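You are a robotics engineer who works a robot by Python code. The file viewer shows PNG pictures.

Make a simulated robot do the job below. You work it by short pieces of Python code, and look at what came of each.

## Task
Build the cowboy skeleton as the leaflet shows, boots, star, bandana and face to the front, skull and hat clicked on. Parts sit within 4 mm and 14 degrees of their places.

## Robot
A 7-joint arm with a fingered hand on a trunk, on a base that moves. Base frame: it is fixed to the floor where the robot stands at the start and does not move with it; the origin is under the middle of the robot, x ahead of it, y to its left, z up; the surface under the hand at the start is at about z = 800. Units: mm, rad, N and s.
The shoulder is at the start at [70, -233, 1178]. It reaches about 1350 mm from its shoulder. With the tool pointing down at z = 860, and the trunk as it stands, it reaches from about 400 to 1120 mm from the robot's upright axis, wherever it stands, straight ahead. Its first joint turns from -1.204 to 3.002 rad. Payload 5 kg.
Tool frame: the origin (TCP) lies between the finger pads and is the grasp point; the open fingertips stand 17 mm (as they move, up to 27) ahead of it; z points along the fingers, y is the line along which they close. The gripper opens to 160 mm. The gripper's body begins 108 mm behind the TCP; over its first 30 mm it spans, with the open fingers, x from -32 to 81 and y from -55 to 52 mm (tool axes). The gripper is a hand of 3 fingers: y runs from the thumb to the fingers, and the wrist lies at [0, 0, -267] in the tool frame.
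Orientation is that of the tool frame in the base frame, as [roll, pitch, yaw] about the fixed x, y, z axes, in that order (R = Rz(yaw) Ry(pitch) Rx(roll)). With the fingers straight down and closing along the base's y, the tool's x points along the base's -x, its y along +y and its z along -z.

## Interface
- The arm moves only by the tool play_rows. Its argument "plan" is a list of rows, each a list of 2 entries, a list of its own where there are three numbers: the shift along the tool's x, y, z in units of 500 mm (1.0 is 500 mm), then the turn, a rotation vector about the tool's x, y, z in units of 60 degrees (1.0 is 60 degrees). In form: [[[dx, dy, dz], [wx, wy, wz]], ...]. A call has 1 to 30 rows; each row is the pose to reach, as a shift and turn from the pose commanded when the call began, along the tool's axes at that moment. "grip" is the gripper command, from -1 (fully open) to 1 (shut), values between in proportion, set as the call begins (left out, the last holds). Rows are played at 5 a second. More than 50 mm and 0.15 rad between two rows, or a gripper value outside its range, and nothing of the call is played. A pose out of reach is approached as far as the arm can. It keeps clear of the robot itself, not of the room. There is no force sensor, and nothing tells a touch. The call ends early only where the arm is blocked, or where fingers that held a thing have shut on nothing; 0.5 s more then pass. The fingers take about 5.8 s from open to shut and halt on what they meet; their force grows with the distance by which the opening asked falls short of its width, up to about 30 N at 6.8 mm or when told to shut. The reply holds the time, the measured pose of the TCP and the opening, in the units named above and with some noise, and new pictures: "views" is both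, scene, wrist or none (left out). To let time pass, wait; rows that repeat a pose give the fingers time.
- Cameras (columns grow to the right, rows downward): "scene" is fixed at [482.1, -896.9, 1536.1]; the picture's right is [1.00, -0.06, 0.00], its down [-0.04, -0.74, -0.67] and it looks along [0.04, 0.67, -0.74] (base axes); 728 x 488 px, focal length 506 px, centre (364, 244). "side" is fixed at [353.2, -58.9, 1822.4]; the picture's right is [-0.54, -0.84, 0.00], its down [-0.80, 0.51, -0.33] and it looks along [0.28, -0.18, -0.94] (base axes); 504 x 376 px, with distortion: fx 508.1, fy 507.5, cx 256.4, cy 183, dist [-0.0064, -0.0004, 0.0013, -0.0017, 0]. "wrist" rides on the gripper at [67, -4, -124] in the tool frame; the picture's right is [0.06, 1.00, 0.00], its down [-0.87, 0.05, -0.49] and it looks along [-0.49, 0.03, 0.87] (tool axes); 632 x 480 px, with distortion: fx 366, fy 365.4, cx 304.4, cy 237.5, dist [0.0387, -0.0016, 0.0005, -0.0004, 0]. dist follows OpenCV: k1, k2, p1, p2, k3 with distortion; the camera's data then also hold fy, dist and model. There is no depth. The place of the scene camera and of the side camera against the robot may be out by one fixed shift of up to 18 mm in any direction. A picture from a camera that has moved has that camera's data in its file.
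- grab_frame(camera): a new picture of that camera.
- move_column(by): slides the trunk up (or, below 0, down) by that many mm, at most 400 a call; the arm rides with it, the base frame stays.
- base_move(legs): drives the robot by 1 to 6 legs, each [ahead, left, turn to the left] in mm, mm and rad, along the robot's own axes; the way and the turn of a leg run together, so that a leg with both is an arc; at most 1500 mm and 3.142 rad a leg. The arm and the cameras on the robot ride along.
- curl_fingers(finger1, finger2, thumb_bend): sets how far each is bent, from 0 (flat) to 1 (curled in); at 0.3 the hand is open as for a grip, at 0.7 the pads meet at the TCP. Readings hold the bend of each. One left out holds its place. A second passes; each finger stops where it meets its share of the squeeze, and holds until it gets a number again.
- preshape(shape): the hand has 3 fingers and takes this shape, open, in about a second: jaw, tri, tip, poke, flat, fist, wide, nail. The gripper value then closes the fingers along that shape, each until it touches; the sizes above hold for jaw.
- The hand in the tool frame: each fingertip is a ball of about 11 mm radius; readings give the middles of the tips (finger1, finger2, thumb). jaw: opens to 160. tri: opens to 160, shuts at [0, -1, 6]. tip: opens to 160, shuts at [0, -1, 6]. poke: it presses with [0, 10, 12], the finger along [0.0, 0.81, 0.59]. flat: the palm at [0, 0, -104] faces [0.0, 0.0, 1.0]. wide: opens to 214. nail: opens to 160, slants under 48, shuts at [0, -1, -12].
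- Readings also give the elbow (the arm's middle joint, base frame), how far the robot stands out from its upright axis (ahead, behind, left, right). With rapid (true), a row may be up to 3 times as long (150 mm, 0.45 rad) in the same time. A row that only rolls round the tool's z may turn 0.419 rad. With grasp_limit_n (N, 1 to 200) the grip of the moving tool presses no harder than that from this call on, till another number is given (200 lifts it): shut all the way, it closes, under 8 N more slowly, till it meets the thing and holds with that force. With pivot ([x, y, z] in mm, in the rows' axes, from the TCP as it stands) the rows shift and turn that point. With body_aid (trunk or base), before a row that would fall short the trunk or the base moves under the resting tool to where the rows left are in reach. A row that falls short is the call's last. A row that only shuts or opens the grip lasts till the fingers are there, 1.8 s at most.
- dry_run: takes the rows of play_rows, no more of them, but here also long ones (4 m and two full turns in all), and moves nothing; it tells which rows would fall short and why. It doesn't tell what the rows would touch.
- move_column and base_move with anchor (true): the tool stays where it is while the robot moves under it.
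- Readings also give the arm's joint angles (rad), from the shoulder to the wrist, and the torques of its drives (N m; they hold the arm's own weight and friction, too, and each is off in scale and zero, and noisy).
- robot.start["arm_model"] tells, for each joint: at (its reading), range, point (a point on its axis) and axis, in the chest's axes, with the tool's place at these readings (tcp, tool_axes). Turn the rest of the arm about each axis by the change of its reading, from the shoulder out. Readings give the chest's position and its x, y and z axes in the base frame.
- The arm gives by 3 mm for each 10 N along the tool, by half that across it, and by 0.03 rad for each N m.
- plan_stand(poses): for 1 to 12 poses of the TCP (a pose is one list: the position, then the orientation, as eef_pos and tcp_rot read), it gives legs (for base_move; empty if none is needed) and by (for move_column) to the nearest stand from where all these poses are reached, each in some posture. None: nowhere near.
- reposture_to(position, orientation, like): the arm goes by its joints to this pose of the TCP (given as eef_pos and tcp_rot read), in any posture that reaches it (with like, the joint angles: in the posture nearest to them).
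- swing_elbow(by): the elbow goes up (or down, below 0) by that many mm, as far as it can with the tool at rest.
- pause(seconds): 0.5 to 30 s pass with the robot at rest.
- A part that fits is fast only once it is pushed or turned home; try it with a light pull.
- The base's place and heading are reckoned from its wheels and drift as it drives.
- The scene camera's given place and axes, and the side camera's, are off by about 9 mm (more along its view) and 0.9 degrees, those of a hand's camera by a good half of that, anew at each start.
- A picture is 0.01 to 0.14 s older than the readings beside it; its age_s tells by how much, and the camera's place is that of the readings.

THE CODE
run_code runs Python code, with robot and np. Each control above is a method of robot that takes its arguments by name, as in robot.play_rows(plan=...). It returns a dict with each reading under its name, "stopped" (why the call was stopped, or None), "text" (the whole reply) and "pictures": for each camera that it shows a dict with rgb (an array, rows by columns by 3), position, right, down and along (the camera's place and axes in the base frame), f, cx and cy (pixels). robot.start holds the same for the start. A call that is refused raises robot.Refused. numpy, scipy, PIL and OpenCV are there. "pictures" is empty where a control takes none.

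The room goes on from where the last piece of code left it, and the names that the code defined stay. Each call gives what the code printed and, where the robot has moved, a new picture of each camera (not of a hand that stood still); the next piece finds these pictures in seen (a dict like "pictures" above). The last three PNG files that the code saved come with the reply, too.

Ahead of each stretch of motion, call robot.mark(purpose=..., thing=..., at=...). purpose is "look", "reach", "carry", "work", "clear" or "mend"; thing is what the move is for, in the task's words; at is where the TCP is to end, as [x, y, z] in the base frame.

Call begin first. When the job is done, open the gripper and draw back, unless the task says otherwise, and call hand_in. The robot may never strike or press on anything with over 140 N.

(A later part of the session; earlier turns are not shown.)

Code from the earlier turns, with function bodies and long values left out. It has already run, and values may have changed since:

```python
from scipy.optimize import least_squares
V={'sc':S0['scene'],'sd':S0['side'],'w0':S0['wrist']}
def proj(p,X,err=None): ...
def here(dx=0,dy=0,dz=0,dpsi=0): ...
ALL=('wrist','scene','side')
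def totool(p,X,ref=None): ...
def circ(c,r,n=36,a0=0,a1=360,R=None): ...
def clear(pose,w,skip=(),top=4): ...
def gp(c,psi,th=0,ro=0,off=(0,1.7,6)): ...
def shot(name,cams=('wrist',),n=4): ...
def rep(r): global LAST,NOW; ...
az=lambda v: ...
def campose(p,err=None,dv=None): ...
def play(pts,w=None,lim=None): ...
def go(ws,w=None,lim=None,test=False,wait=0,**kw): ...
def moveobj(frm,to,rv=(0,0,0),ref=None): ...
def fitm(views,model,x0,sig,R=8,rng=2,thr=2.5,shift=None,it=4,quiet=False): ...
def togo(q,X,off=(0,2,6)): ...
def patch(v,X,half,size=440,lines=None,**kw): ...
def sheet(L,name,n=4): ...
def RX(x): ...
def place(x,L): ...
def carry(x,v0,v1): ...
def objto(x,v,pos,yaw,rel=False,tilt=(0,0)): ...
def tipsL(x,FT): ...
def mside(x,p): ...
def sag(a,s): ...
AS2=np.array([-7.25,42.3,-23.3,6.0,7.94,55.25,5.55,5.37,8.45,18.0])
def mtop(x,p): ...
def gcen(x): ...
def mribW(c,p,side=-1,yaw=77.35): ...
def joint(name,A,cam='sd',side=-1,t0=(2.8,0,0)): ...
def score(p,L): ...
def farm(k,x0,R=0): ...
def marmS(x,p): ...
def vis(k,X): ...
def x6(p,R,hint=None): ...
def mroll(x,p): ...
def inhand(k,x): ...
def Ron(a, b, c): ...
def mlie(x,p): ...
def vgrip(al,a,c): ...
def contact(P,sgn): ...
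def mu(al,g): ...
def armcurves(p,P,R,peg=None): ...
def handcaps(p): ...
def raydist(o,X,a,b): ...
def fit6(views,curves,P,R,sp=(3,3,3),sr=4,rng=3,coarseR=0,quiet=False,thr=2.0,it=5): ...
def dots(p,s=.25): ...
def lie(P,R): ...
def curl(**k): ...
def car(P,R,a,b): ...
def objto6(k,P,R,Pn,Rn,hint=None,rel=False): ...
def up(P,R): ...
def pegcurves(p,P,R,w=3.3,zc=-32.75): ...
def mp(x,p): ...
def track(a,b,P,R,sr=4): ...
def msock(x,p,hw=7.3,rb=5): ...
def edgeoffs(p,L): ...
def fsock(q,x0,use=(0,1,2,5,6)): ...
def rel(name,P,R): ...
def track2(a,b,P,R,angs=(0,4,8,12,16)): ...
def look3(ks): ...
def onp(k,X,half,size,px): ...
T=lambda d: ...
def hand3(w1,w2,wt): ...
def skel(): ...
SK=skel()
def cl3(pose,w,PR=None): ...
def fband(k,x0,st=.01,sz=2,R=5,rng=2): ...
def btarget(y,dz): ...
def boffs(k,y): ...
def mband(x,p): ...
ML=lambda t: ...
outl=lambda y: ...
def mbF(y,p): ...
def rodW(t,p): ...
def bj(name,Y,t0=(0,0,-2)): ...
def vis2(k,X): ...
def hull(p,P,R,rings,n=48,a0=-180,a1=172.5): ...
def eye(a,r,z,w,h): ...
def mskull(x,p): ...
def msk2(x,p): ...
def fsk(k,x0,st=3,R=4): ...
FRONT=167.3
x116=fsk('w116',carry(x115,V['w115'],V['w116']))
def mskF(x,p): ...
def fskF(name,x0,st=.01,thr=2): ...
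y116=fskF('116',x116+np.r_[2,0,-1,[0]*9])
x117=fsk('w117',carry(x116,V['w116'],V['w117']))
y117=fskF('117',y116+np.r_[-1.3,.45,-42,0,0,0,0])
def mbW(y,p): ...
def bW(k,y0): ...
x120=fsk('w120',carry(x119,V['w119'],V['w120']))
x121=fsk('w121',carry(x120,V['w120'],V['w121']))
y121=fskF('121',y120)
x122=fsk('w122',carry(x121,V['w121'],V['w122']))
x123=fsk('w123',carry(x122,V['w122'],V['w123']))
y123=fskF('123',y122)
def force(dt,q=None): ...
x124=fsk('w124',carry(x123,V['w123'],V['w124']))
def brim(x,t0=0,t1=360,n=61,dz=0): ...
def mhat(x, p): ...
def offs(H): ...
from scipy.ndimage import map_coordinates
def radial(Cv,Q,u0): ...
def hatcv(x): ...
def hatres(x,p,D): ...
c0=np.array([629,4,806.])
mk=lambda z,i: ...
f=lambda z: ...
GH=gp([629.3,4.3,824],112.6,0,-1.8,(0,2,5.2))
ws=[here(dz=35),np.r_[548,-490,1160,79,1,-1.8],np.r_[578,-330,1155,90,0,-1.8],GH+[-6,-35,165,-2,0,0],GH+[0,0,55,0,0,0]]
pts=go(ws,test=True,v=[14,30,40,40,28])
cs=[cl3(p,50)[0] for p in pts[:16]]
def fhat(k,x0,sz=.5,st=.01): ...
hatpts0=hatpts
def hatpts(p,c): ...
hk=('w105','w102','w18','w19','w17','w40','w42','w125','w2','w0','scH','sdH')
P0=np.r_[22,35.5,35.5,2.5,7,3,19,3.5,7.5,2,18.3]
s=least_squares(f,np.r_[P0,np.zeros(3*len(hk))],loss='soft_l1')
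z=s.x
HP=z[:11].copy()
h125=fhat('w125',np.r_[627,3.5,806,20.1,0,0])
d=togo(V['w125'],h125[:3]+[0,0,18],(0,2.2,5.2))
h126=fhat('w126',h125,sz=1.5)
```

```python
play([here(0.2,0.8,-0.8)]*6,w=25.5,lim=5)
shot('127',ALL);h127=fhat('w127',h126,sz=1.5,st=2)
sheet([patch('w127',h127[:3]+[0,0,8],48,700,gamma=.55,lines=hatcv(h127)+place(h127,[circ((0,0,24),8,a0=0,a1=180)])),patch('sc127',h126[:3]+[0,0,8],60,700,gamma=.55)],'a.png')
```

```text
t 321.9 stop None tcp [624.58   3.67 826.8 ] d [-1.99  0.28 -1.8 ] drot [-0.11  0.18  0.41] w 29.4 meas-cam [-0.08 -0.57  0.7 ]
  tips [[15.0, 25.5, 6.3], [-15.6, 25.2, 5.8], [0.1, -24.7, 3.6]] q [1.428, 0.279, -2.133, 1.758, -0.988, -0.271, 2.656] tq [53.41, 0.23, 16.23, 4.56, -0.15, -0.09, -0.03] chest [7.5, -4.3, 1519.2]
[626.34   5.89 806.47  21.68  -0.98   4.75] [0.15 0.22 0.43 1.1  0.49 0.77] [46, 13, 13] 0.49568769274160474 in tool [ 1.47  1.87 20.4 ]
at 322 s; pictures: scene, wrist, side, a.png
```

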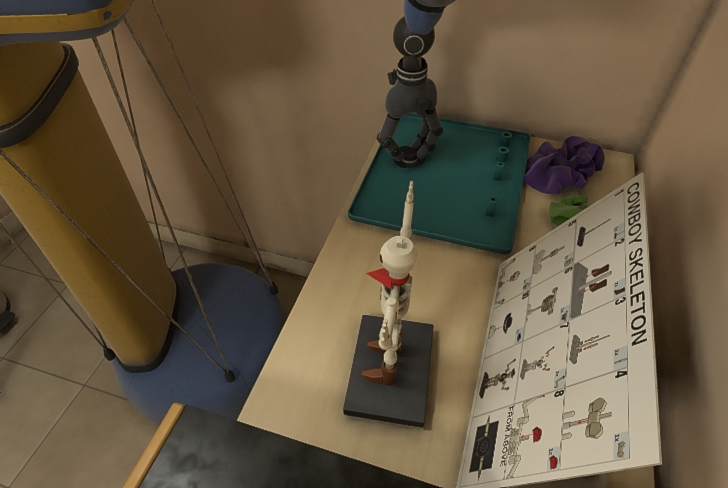

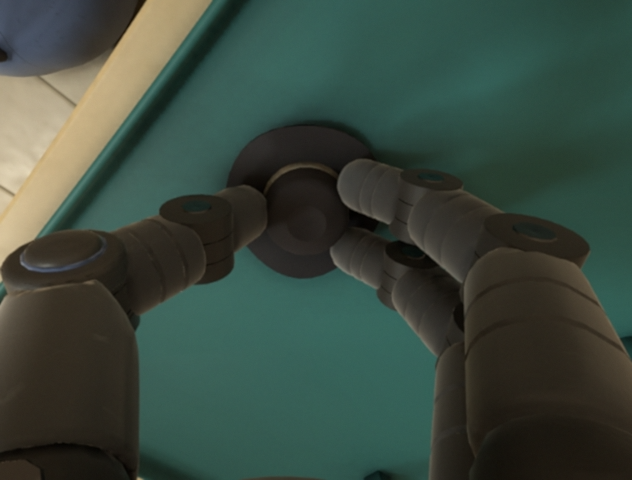

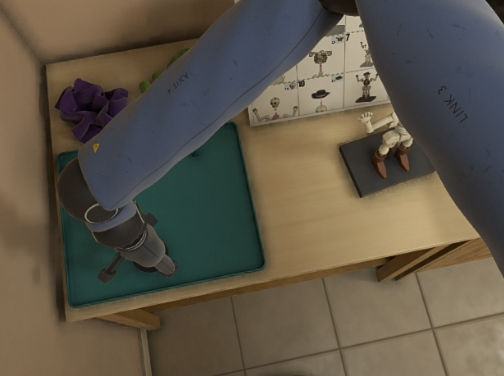

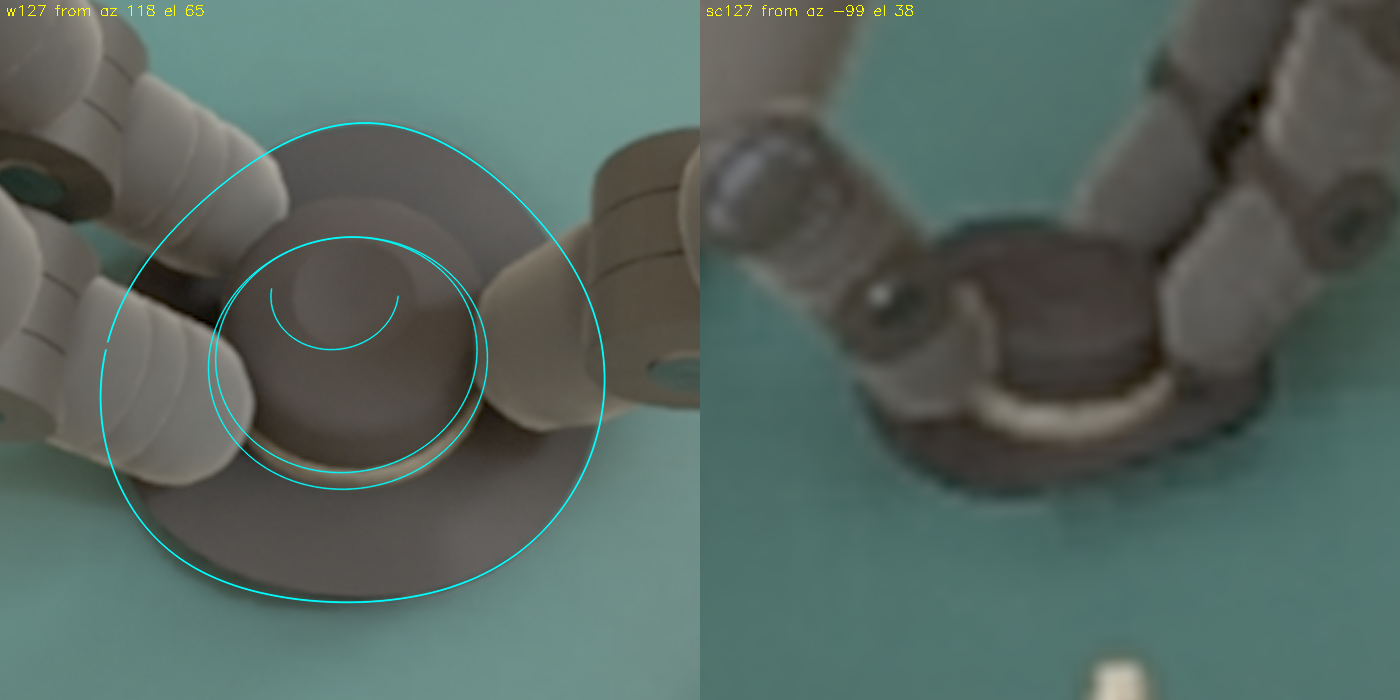

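```python
robot.mark(purpose='carry',thing='hat',at=[539,-517,1119])
go([here(-2,-6,35,-1)],v=14)
shot('128',ALL,n=8)
def mhatW(x,p):
    q=x[6:];y=np.r_[x[:6],q[0],q[1],2.5,q[2],q[3]]
    L=[brim(y,58,165,30),brim(y,228,292,20),circ((0,0,q[5]),q[4],20,62,150),circ((0,0,q[7]),q[6],20,62,150),circ((0,0,q[9]),q[8],20,0,342),circ((0,0,q[11]),q[10],16,225,300)]
    return place(x,L)
def bright(k):
    p=dict(V[k]);p['f32']=p['f32']*3
    for kk in list(p):
        if kk.startswith('_') and kk!='_R':del p[kk]
    return p
Q0=np.r_[35.65,35.8,8.8,4.9,19.47,5.6,18,8,8,24,16.7,21.5]
g126=fitm([bright('w126')],mhatW,np.r_[h126[:3],20.1,0,0,Q0],np.r_[1,1,.01,.01,.01,.01,.3,.3,1,1,.3,1,.3,1,.3,1,.3,1],R=0,thr=1.2);HQ=g126[6:]
def fhw(k,x0,st=3):
    y=fitm([bright(k)],mhatW,np.r_[x0[:6],HQ],[2,2,2,4,st,st]+[.001]*12,R=0,rng=3,thr=1.2,quiet=True,it=6);print(y[:6],'  in tool',totool(V[k],y[:3]),'axis',np.degrees(RX(y)[:,2]@V[k]['Rm'])[:2],'yaw',az(RX(y)[:,0]@V[k]['Rm']).round(1));return y
fhw('w126',g126)
g127=fhw('w127',np.r_[626.3,5.3,806.3,20.1,0,0]);g128=fhw('w128',carry(g127,V['w127'],V['w128']))
sheet([patch(k,g[:3]+[0,0,8],42,560,gamma=.6,gain=1.5,lines=mhatW(g,0)) for k,g in(('w126',g126),('w127',g127),('w128',g128))],'a.png')
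```

```text
t 323.4 stop None tcp [624.11  -1.81 862.83] d [-0.45  0.81 -0.77] drot [0.1  0.3  0.26] w 29.5 meas-cam [-0.41  1.01 -0.23]
  tips [[15.0, 25.5, 6.3], [-15.6, 25.2, 5.8], [0.1, -24.7, 3.6]] q [1.471, 0.3, -2.117, 1.815, -1.016, -0.253, 2.704] tq [54.07, 0.52, 16.71, 4.54, -0.1, -0.08, -0.11] chest [7.5, -4.3, 1519.6]
fit [626.69   4.75 805.91  20.1   -0.    -0.    35.31  35.95   8.67   4.52  19.44   6.11  18.     8.15   7.91  23.79  16.66  20.63] sd [0.09 0.15 0.01 0.01 0.01 0.01 0.13 0.11 0.37 0.4  0.18 0.71 0.17 0.63 0.05 0.35 0.24 0.48] n 124 / 126 res 0.13
[626.76   4.84 806.    19.27   0.12  -0.26]   in tool [ 1.08  1.95 23.48] axis [-0.09  1.23] yaw 91.2
[626.52   4.67 804.67  18.99   0.36  -0.38]   in tool [ 0.26  1.56 22.18] axis [-0.24  1.11] yaw 91.7
[626.04  -0.85 840.4   18.38   0.6   -0.3 ]   in tool [ 0.17  1.54 22.48] axis [-0.28  1.07] yaw 91.2
at 323 s; pictures: scene, wrist, side, a.png
```

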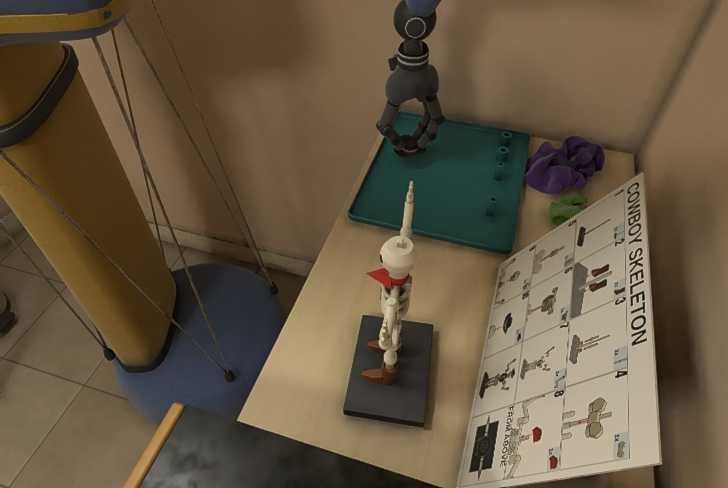

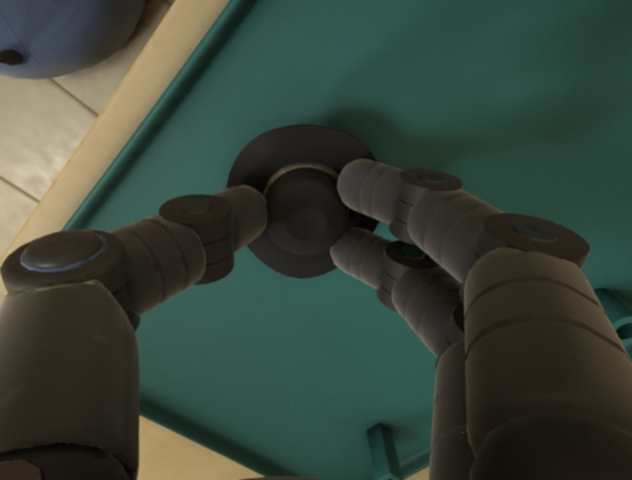

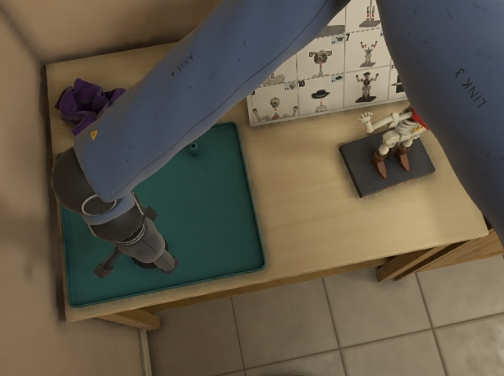

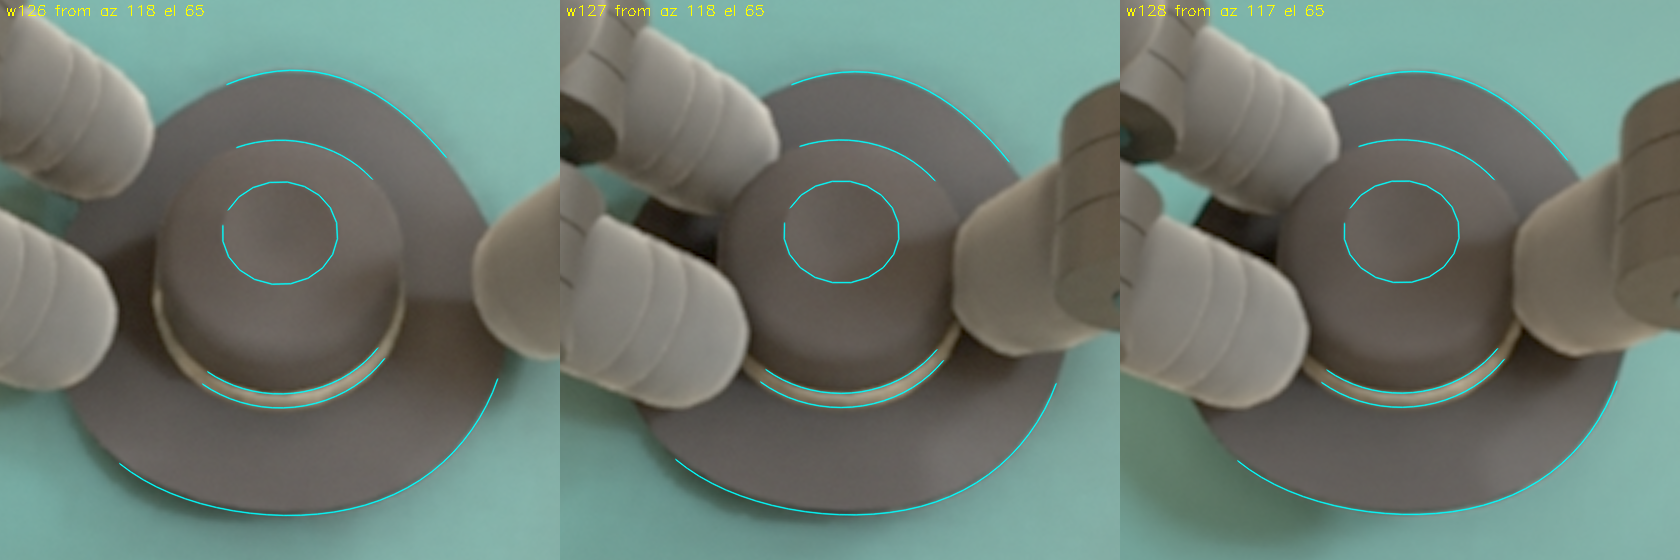

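```python
SKW=np.mean([x[:3] for x in(x120,x121,x122,x123,x124)],0);print(SKW)
gq=g128.copy();gq[3]+=.5;gq[4:6]-=[.12,-.26]
HH=objto(gq,V['w128'],SKW+[0,.6,8.6+8],FRONT-180);print(HH)
ws=[here(-5,-45,150,-3),np.r_[585,-290,1185,90,0,-1.5],HH+[8,28,45,1,0,0],HH]
pts=go(ws,test=True,v=[36,38,34,14])
print([cl3(p,30)[0] for p in pts[-14:]]);print([round(float((np.linalg.norm(SK[0]-(p[:3]-[0,0,22]),axis=1)-SK[1]).min()),1) for p in pts[-14:]]);print(pts[-5:])
play(pts)
shot('129',ALL,n=6);g129=fhw('w129',carry(g128,V['w128'],V['w129']))
gf=g129+np.r_[y121[:3]-SKW,[0]*15]
sheet([patch(k+'129',y121[:3]+[0,0,15],60,560,gamma=.6,lines=hatcv(np.r_[gf[:6],HP[1:]])) for k in('sc','sd')]+[patch('w129',g129[:3],60,560,gamma=.6,lines=mhatW(g129,0))],'a.png')
```

```text
[ 538.95 -518.19 1098.78]
[ 536.91 -517.24 1137.82   77.98    0.25   -1.35]
25 rows: every row is in reach
[151.2, 132.1, 114.6, 93.0, 76.1, 67.7, 66.5, 72.5, 83.0, 84.0, 80.0, 69.4, 62.0, 59.0]
[164.4, 142.2, 121.9, 97.1, 75.3, 61.3, 60.9, 73.4, 90.0, 85.5, 73.0, 61.0, 52.3, 49.6]
[[ 542.94 -496.12 1171.53   78.73    0.25   -1.35]
 [ 540.92 -503.23 1160.32   78.48    0.25   -1.35]
 [ 538.92 -510.23 1149.07   78.23    0.25   -1.35]
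 [ 537.41 -515.49 1140.63   78.04    0.25   -1.35]
 [ 536.91 -517.24 1137.82   77.98    0.25   -1.35]]
t 328.9 stop None tcp [ 536.94 -516.63 1137.6 ] d [ 0.02  0.61 -0.21] drot [ 0.09 -0.14  0.07] w 28.3 meas-cam [-0.44 -0.57  0.5 ]
  tips [[15.0, 25.5, 6.3], [-15.6, 25.2, 5.8], [0.1, -24.2, 4.0]] q [2.098, 1.372, -2.213, 2.194, -1.401, -0.021, 2.569] tq [27.09, -19.94, 17.06, 1.8, -0.03, -0.26, -0.09] chest [4.2, -8.6, 1518.3]
[ 538.94 -517.52 1114.71  -13.08   -1.3     0.54]   in tool [-0.41  1.55 22.94] axis [1.24 1.73] yaw 91.1
at 329 s; pictures: scene, wrist, side, a.png
```

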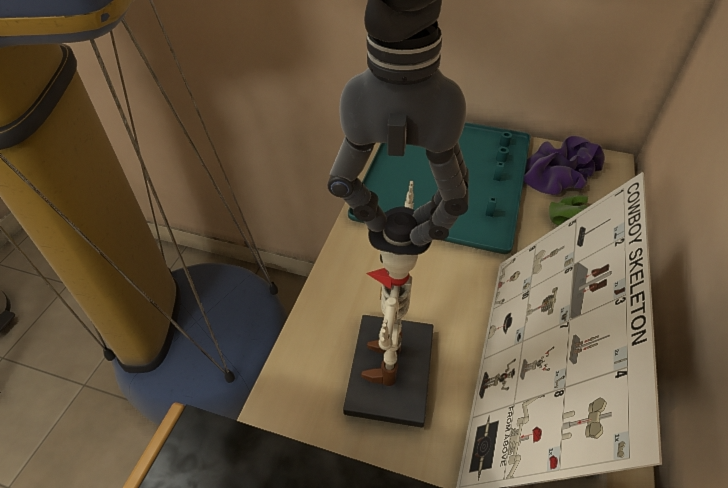

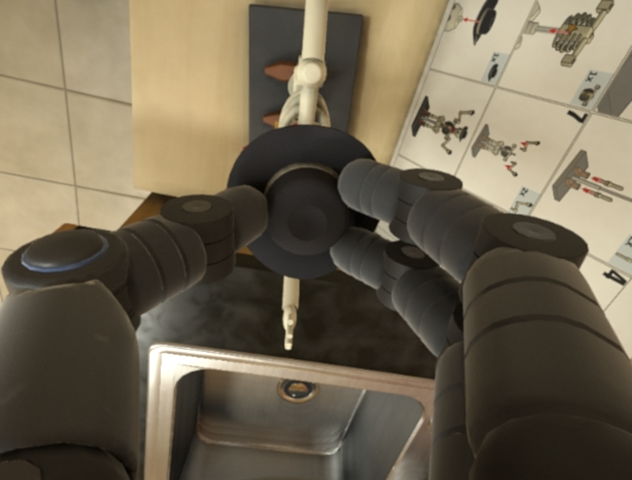

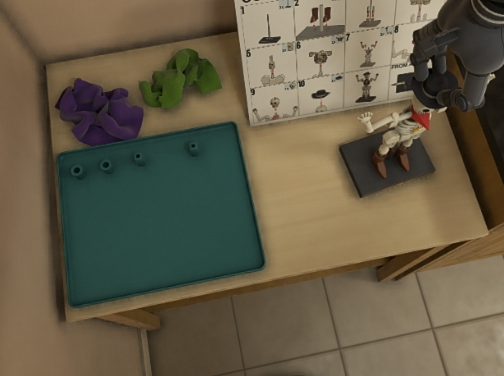

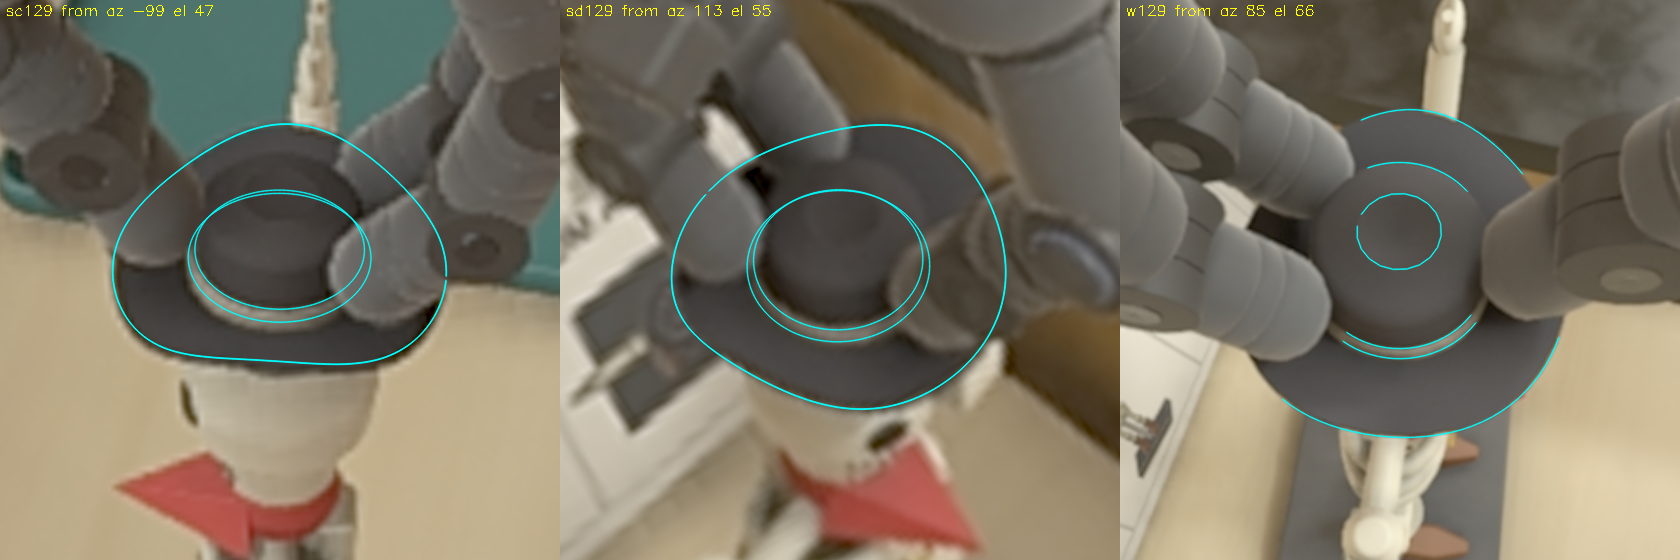

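```python
def mhatF(x,p):
    y=np.r_[x[:6],35.5+x[6],35.8+x[6],2.5,8.7,4.5];a=az(RX(x).T@(campose(p)[0]-x[:3]))
    if p['cam']=='scene':L=[brim(y,a-80,a+70,36,-x[7]),brim(y,a+160,a+205,12),circ((0,0,5.2),19.45,14,a-65,a+35),circ((0,0,8.2),18,14,a-65,a+30)]
    else:L=[brim(y,a-68,a+55,30,-x[7]),brim(y,a+125,a+160,10),circ((0,0,5.2),19.45,14,a-60,a+35),circ((0,0,8.2),18,14,a-60,a+35)]
    return place(x,L)
def fhF(name,x0,st=.01,sy=.01):
    y=fitm([V['sc'+name],V['sd'+name]],mhatF,np.r_[x0[:6],0,1.5],[3,3,3,sy,st,st,.5,1],R=0,rng=1.6,thr=1.5,it=6);print('  hat - skull top',y[:3]-y121[:3]);return y
f129=fhF('129',np.r_[gf[:3]-[0,0,.7],-12.7,0,0]);fhF('129',f129,3,4)
sheet([patch(k+'129',y121[:3]+[0,0,20],45,700,gamma=.6,lines=mhatF(f129,V[k+'129'])) for k in('sc','sd')],'a.png')
# wrist: relative to the near shoulder knob
def knob(k,c0):
    return fitm([V[k]],lambda x,p:[hull(p,x[:3],np.eye(3),[(0,6),(-9,9),(-18,6)],12,50,130),hull(p,x[:3],np.eye(3),[(0,6),(-9,9),(-18,6)],12,-130,-50),circ(x[:3],x[3],20,0,342)],np.r_[c0,6],[3,3,.01,1],R=3,quiet=True)
print(AS2)
for k,xx,yy in(('w116',x116,y116),('w117',x117,y117),('w121',x121,y121),('w123',x123,y123),('w129',g129,f129)):
    dz=xx[2]-yy[2];kk=knob(k,np.r_[549.5,-471.5,1052+dz]);print(k,kk,'part-knob',xx[:2]-kk[:2],'fixed',yy[:2]-y121[:2],'ref',xx[:2]-kk[:2]-(yy[:2]-y121[:2]))
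sheet([patch('w129',kk[:3],20,500,lines=[circ(kk[:3],kk[3])])],'b.png')
```

```text
fit [ 541.24 -516.7  1111.55  -12.7    -0.      0.      0.28    1.79] sd [0.12 0.09 0.15 0.01 0.01 0.01 0.16 0.36] n 144 / 144 res 0.23
  hat - skull top [-0.25  0.34 15.84]
fit [ 540.9  -517.   1111.77  -14.56   -0.93    0.78    0.59    1.42] sd [0.2  0.1  0.14 0.79 0.23 0.53 0.15 0.33] n 144 / 144 res 0.13
  hat - skull top [-0.59  0.03 16.06]
[ -7.25  42.3  -23.3    6.     7.94  55.25   5.55   5.37   8.45  18.  ]
w116 [ 549.27 -472.04 1054.11    5.01] part-knob [ -9.39 -45.95] fixed [ 1.58 -0.94] ref [-10.97 -45.01]
w117 [ 548.91 -472.53 1055.97    5.15] part-knob [ -9.91 -44.41] fixed [0.68 0.66] ref [-10.59 -45.07]
w121 [ 549.66 -471.63 1055.59    6.15] part-knob [-10.61 -46.56] fixed [0. 0.] ref [-10.61 -46.56]
w123 [ 548.69 -471.3  1055.38    6.3 ] part-knob [-10.24 -46.89] fixed [-0.09  0.  ] ref [-10.15 -46.9 ]
w129 [ 549.4  -473.2  1055.16    6.32] part-knob [-10.46 -44.32] fixed [-0.25  0.34] ref [-10.21 -44.66]
at 329 s; pictures: a.png, b.png
```

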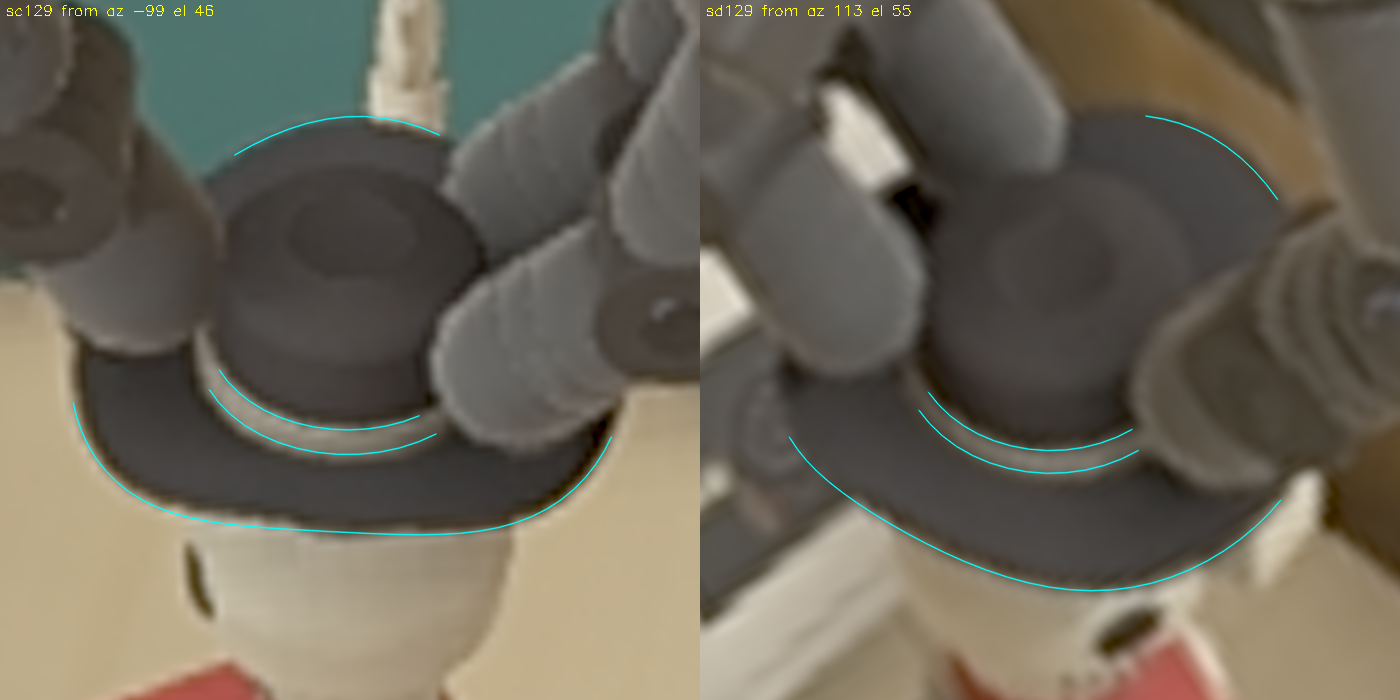

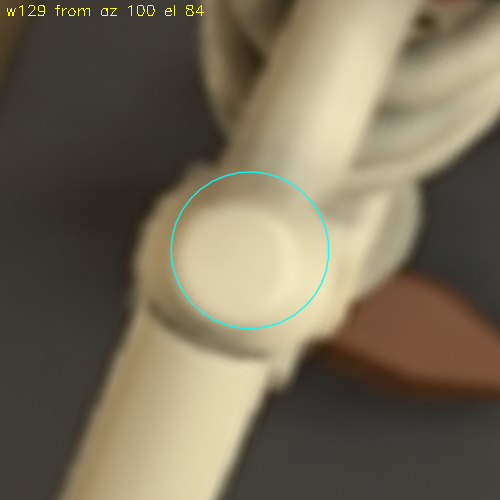

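```python
tgt=moveobj(g129[:3],g129[:3]+[.35,-.25,-7.5],(.8,-.4,.7),ref=V['w129']['tcp']);print(tgt)
go([tgt],v=4)
shot('130',ALL,n=6);g130=fhw('w130',carry(g129,V['w129'],V['w130']))
f130=fhF('130',f129+np.r_[.3,-.2,-7.5,[0]*5]);fhF('130',f130,3,4)
sheet([patch(k+'130',y121[:3]+[0,0,12],45,700,gamma=.6,lines=mhatF(f130,V[k+'130'])) for k in('sc','sd')],'a.png')
```

```text
[ 537.1  -517.83 1130.31   78.68   -0.61   -1.58]
t 330.0 stop None tcp [ 536.45 -517.03 1130.08] d [-0.64  0.8  -0.23] drot [-0.17  0.28 -0.06] w 28.3 meas-cam [ 2.05 -1.37  0.82]
  tips [[15.0, 25.5, 6.3], [-15.6, 25.2, 5.8], [0.1, -24.2, 4.0]] q [2.084, 1.377, -2.215, 2.185, -1.386, -0.024, 2.546] tq [26.76, -20.03, 17.0, 1.95, -0.01, -0.2, -0.02] chest [4.1, -8.7, 1518.3]
[ 538.45 -517.71 1107.18  -12.22   -0.79    0.52]   in tool [-0.43  1.56 22.94] axis [1.27 1.69] yaw 90.8
fit [ 541.21 -518.11 1103.96  -12.7    -0.      0.      0.49    1.28] sd [0.12 0.08 0.14 0.01 0.01 0.01 0.15 0.34] n 144 / 144 res 0.21
  hat - skull top [-0.28 -1.08  8.25]
fit [ 540.97 -518.28 1104.11  -13.59   -0.52    0.8     0.59    1.36] sd [0.19 0.1  0.14 0.79 0.22 0.54 0.14 0.33] n 144 / 144 res 0.12
  hat - skull top [-0.52 -1.25  8.4 ]
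at 330 s; pictures: scene, wrist, side, a.png
```

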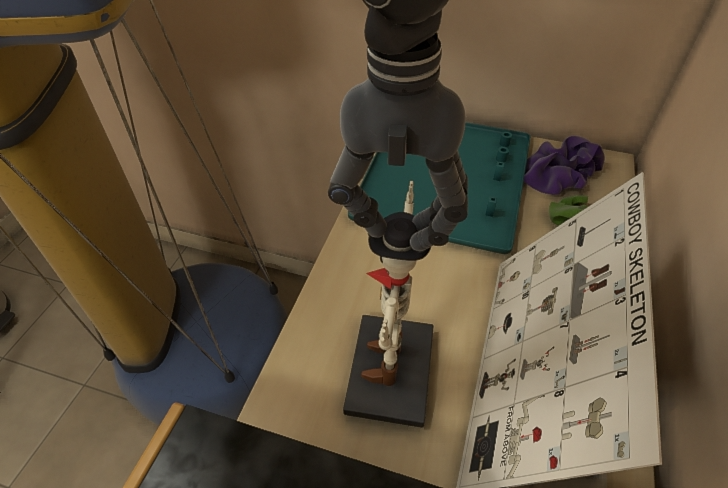

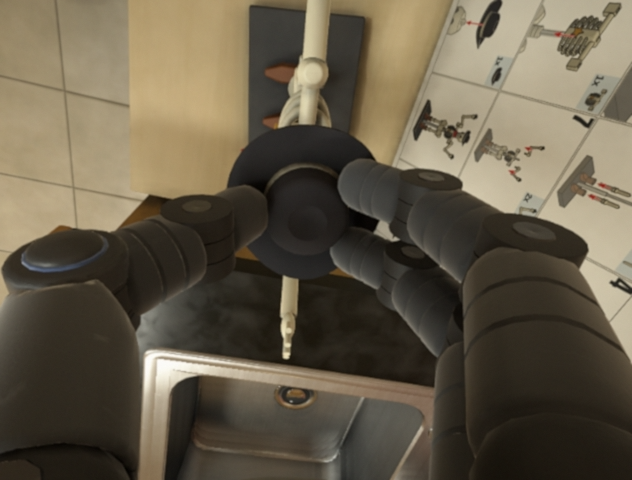

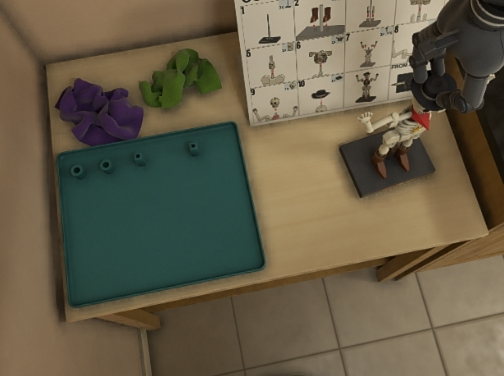

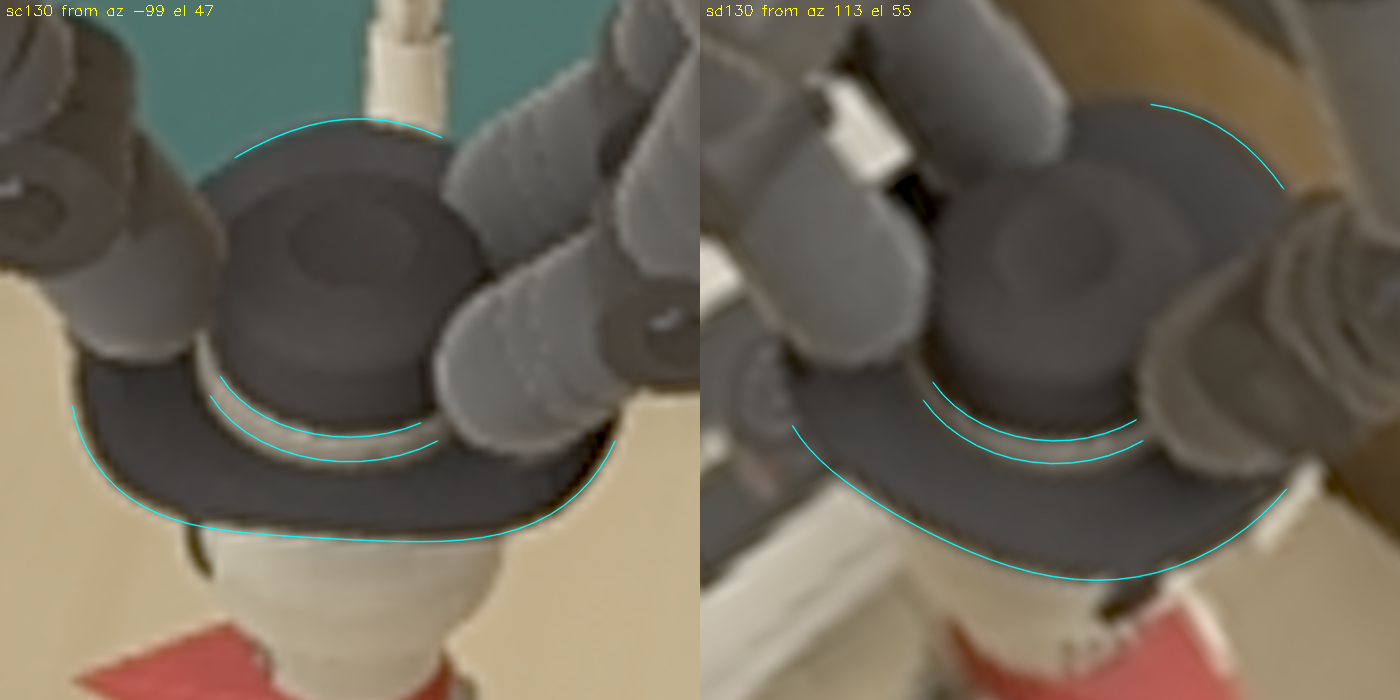

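```python
play([here(.4,1.0,-z) for z in(.4,1.4,2.8,4.2,5.3)])
shot('131',ALL,n=6);g131=fhw('w131',carry(g130,V['w130'],V['w131']))
f131=fhF('131',f130+np.r_[.3,1,-5,[0]*5]);fhF('131',f131,3,4)
t1=np.mean([[27.09,-19.94,17.06,1.8,-0.03,-0.26,-0.09],[26.76,-20.03,17.0,1.95,-0.01,-0.2,-0.02]],0);print(force(np.array(LAST['joint torques'])-t1))
sheet([patch(k+'131',y121[:3]+[0,0,12],45,700,gamma=.6,lines=mhatF(f131,V[k+'131'])) for k in('sc','sd')],'a.png')
```

```text
t 331.3 stop None tcp [ 536.32 -516.31 1125.32] d [-1.18  0.52  0.31] drot [-0.21  0.28 -0.09] w 28.3 meas-cam [ 1.58 -1.69  0.58]
  tips [[15.0, 25.5, 6.3], [-15.6, 25.2, 5.8], [0.1, -24.2, 4.0]] q [2.075, 1.374, -2.217, 2.183, -1.377, -0.031, 2.546] tq [26.64, -19.68, 17.53, 1.16, 0.03, -0.1, -0.08] chest [4.1, -8.8, 1518.3]
[ 538.31 -517.02 1102.39  -12.06   -0.82    0.54]   in tool [-0.44  1.55 22.97] axis [1.26 1.71] yaw 90.6
fit [ 541.35 -517.09 1099.06  -12.7    -0.      0.      0.55    1.15] sd [0.12 0.08 0.14 0.01 0.01 0.01 0.16 0.36] n 144 / 144 res 0.24
  hat - skull top [-0.13 -0.06  3.35]
fit [ 541.12 -517.25 1099.23  -13.95   -0.51    0.65    0.62    1.28] sd [0.2  0.1  0.15 0.81 0.23 0.56 0.15 0.34] n 144 / 144 res 0.13
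  hat - skull top [-0.37 -0.22  3.52]
[-0.02  0.19  0.43]
at 331 s; pictures: scene, wrist, side, a.png
```

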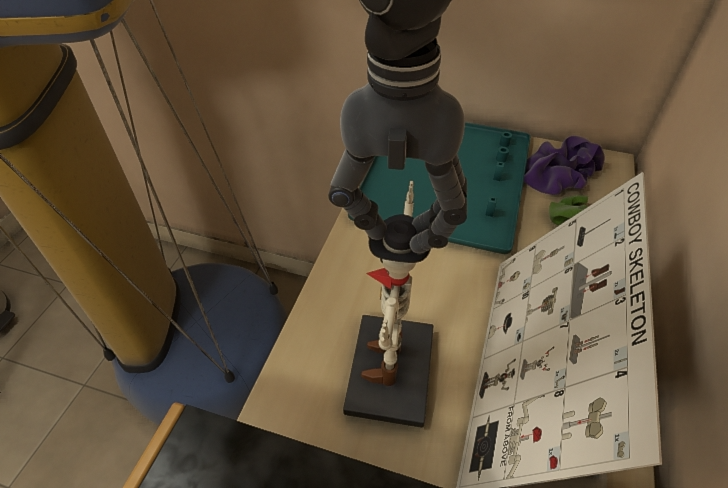

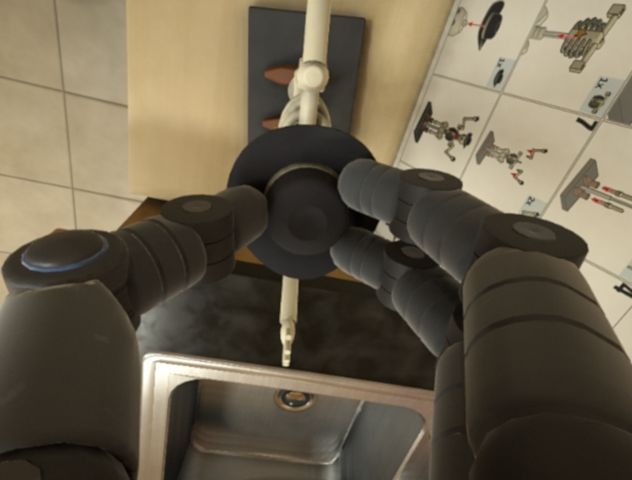

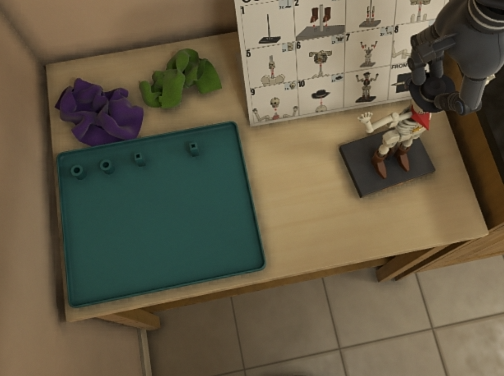

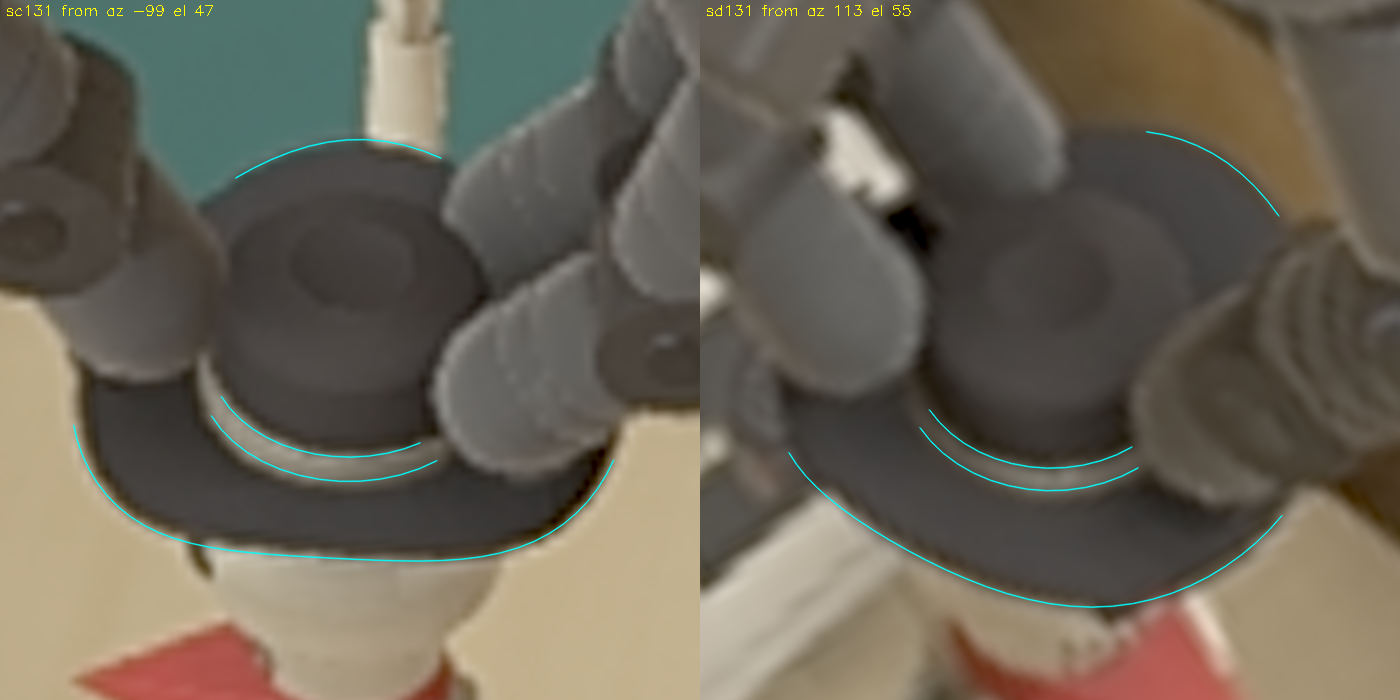

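```python
robot.mark(purpose='work',thing='hat',at=list(here(dz=-4)[:3]))
play([here(.15,.05,-z) for z in(.8,2.2,3.6,5,6.4,7.8,9,9.3)],w=21,lim=15)
shot('132',ALL,n=6);g132=fhw('w132',carry(g131,V['w131'],V['w132']))
f132=fhF('132',f131+np.r_[0,0,-3.3,[0]*5]);fhF('132',f132,3,4)
print(force(np.array(LAST['joint torques'])-t1))
sheet([patch(k+'132',y121[:3]+[0,0,8],45,700,gamma=.6,lines=mhatF(f132,V[k+'132'])) for k in('sc','sd')],'a.png')
```

```text
t 333.1 stop None tcp [ 537.09 -515.92 1120.27] d [-0.56  0.86  4.56] drot [-0.36  0.05 -0.11] w 27.9 meas-cam [ 0.51 -2.58  0.03]
  tips [[14.2, 23.0, 6.4], [-15.6, 24.6, 6.8], [0.3, -23.1, 3.8]] q [2.061, 1.374, -2.217, 2.18, -1.365, -0.044, 2.545] tq [21.15, -18.57, 13.14, 2.3, 1.4, 0.27, -0.05] chest [3.3, -8.2, 1518.7]
[ 538.99 -516.54 1098.38  -11.67   -0.16    0.29]   in tool [-0.33  1.38 21.94] axis [0.47 1.85] yaw 90.2
fit [ 541.48 -517.08 1095.21  -12.7    -0.      0.      0.64    1.1 ] sd [0.12 0.08 0.14 0.01 0.01 0.01 0.15 0.33] n 144 / 144 res 0.16
  hat - skull top [-0.   -0.05 -0.5 ]
fit [ 541.44 -517.05 1095.2   -13.44    0.09    0.08    0.66    1.02] sd [0.2  0.1  0.15 0.84 0.24 0.57 0.15 0.35] n 144 / 144 res 0.16
  hat - skull top [-0.05 -0.02 -0.51]
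[  2.05   3.83 -13.43]
at 333 s; pictures: scene, wrist, side, a.png
```

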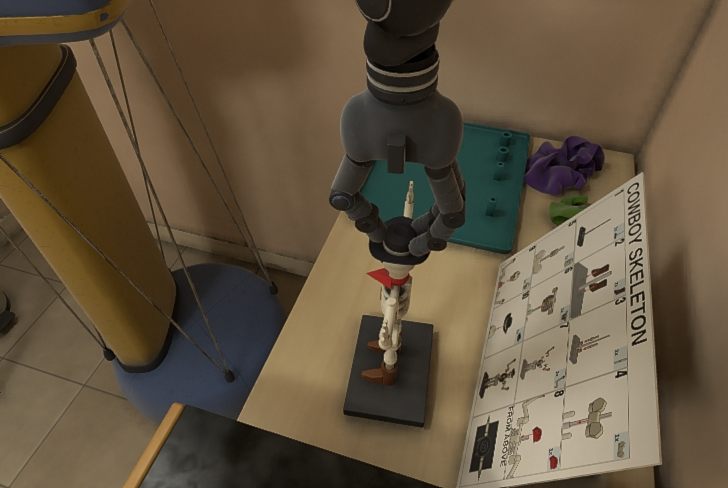

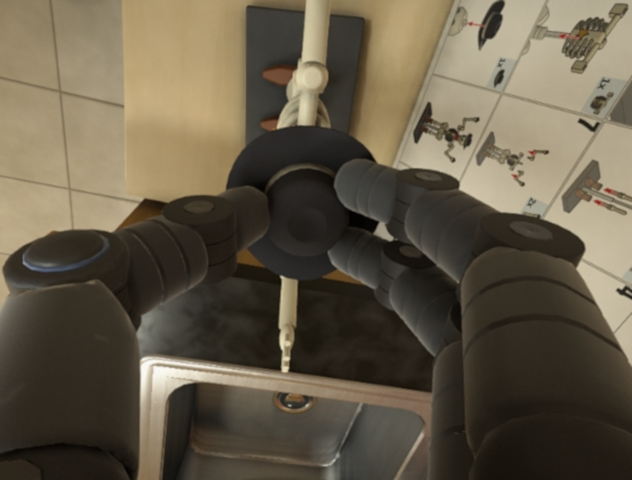

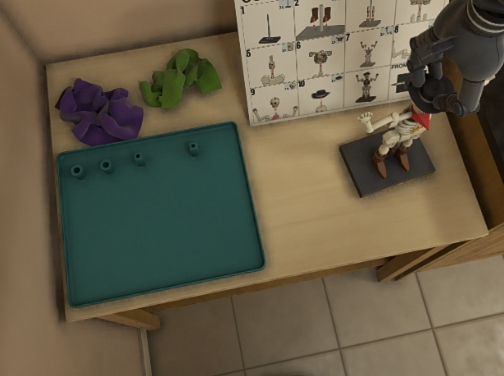

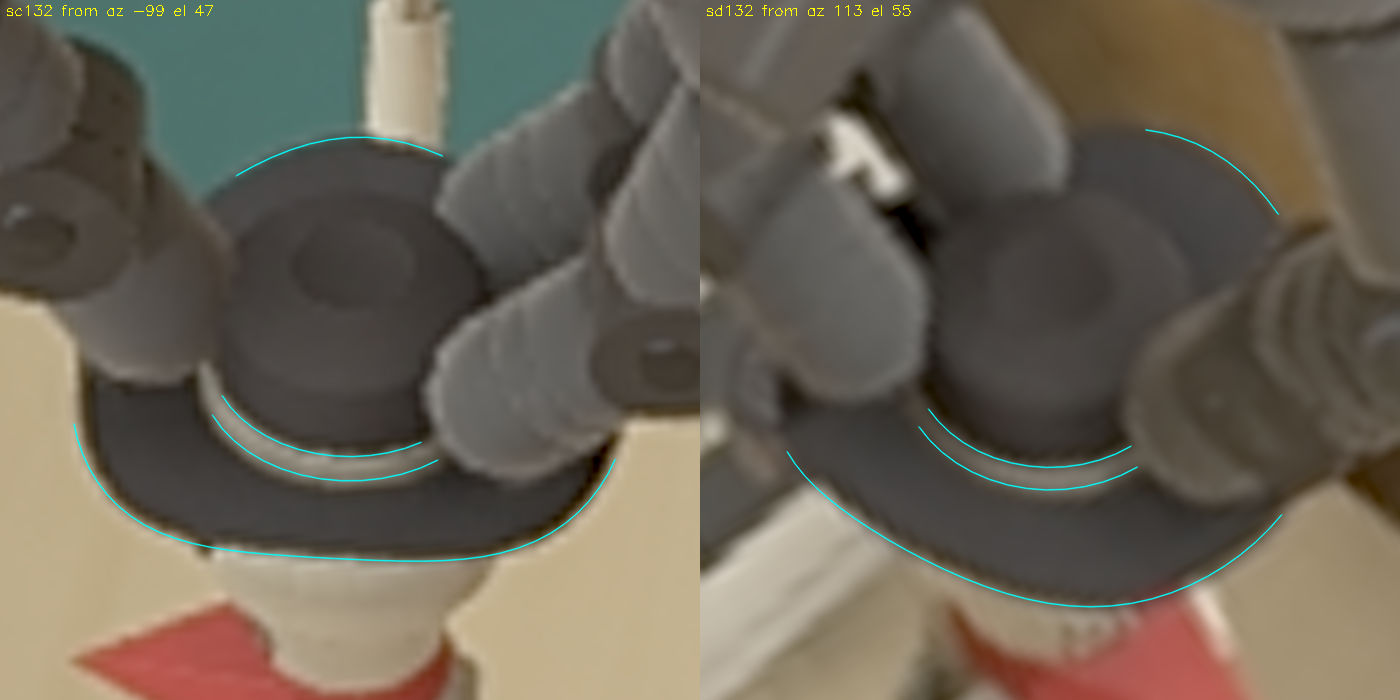

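```python
play([here(0,0,z) for z in(1.5,3.5,5.2)])
play([here(0,0,z) for z in(0.3,1,2,3,3.6)],w=22,lim=4)
shot('133',ALL,n=6);g133=fhw('w133',carry(g132,V['w132'],V['w133']))
f133=fhF('133',f132);fhF('133',f133,3,4)
print(force(np.array(LAST['joint torques'])-t1))
sheet([patch(k+'133',y121[:3]+[0,0,8],45,700,gamma=.6,lines=mhatF(f132,V[k+'133'])) for k in('sc','sd')],'a.png')
```

```text
t 333.9 stop None tcp [ 536.93 -517.41 1120.44] d [-0.72 -0.63 -0.47] drot [-0.4   0.29 -0.16] w 27.7 meas-cam [ 0.57 -0.09  0.06]
  tips [[14.2, 23.0, 6.4], [-15.6, 24.6, 6.8], [-0.4, -23.5, 3.3]] q [2.061, 1.372, -2.213, 2.182, -1.37, -0.038, 2.548] tq [28.19, -19.26, 18.35, 2.11, 1.05, -0.01, -0.02] chest [3.4, -9.5, 1518.4]
t 335.4 stop None tcp [ 537.33 -517.28 1124.03] d [-0.31 -0.5  -0.49] drot [-0.2   0.38 -0.16] w 26.9 meas-cam [ 1.47 -0.22  0.07]
  tips [[15.3, 23.7, 6.1], [-15.0, 24.9, 7.1], [0.3, -24.3, 4.7]] q [2.063, 1.372, -2.208, 2.182, -1.375, -0.033, 2.548] tq [28.58, -20.48, 19.59, 0.89, 0.59, -0.61, -0.07] chest [3.7, -9.4, 1518.6]
[ 538.64 -518.32 1098.63  -12.22   -0.08    0.16]   in tool [-0.9   0.93 25.42] axis [0.45 1.4 ] yaw 90.7
fit [ 541.48 -517.11 1095.23  -12.7    -0.      0.      0.62    1.14] sd [0.12 0.08 0.15 0.01 0.01 0.01 0.15 0.34] n 144 / 144 res 0.16
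  hat - skull top [-0.01 -0.08 -0.48]
fit [ 541.42 -517.07 1095.22  -13.38    0.1     0.15    0.64    1.07] sd [0.2  0.11 0.15 0.83 0.24 0.57 0.15 0.35] n 144 / 144 res 0.14
  hat - skull top [-0.07 -0.04 -0.49]
[2.21 0.08 3.07]
at 335 s; pictures: scene, wrist, side, a.png
```

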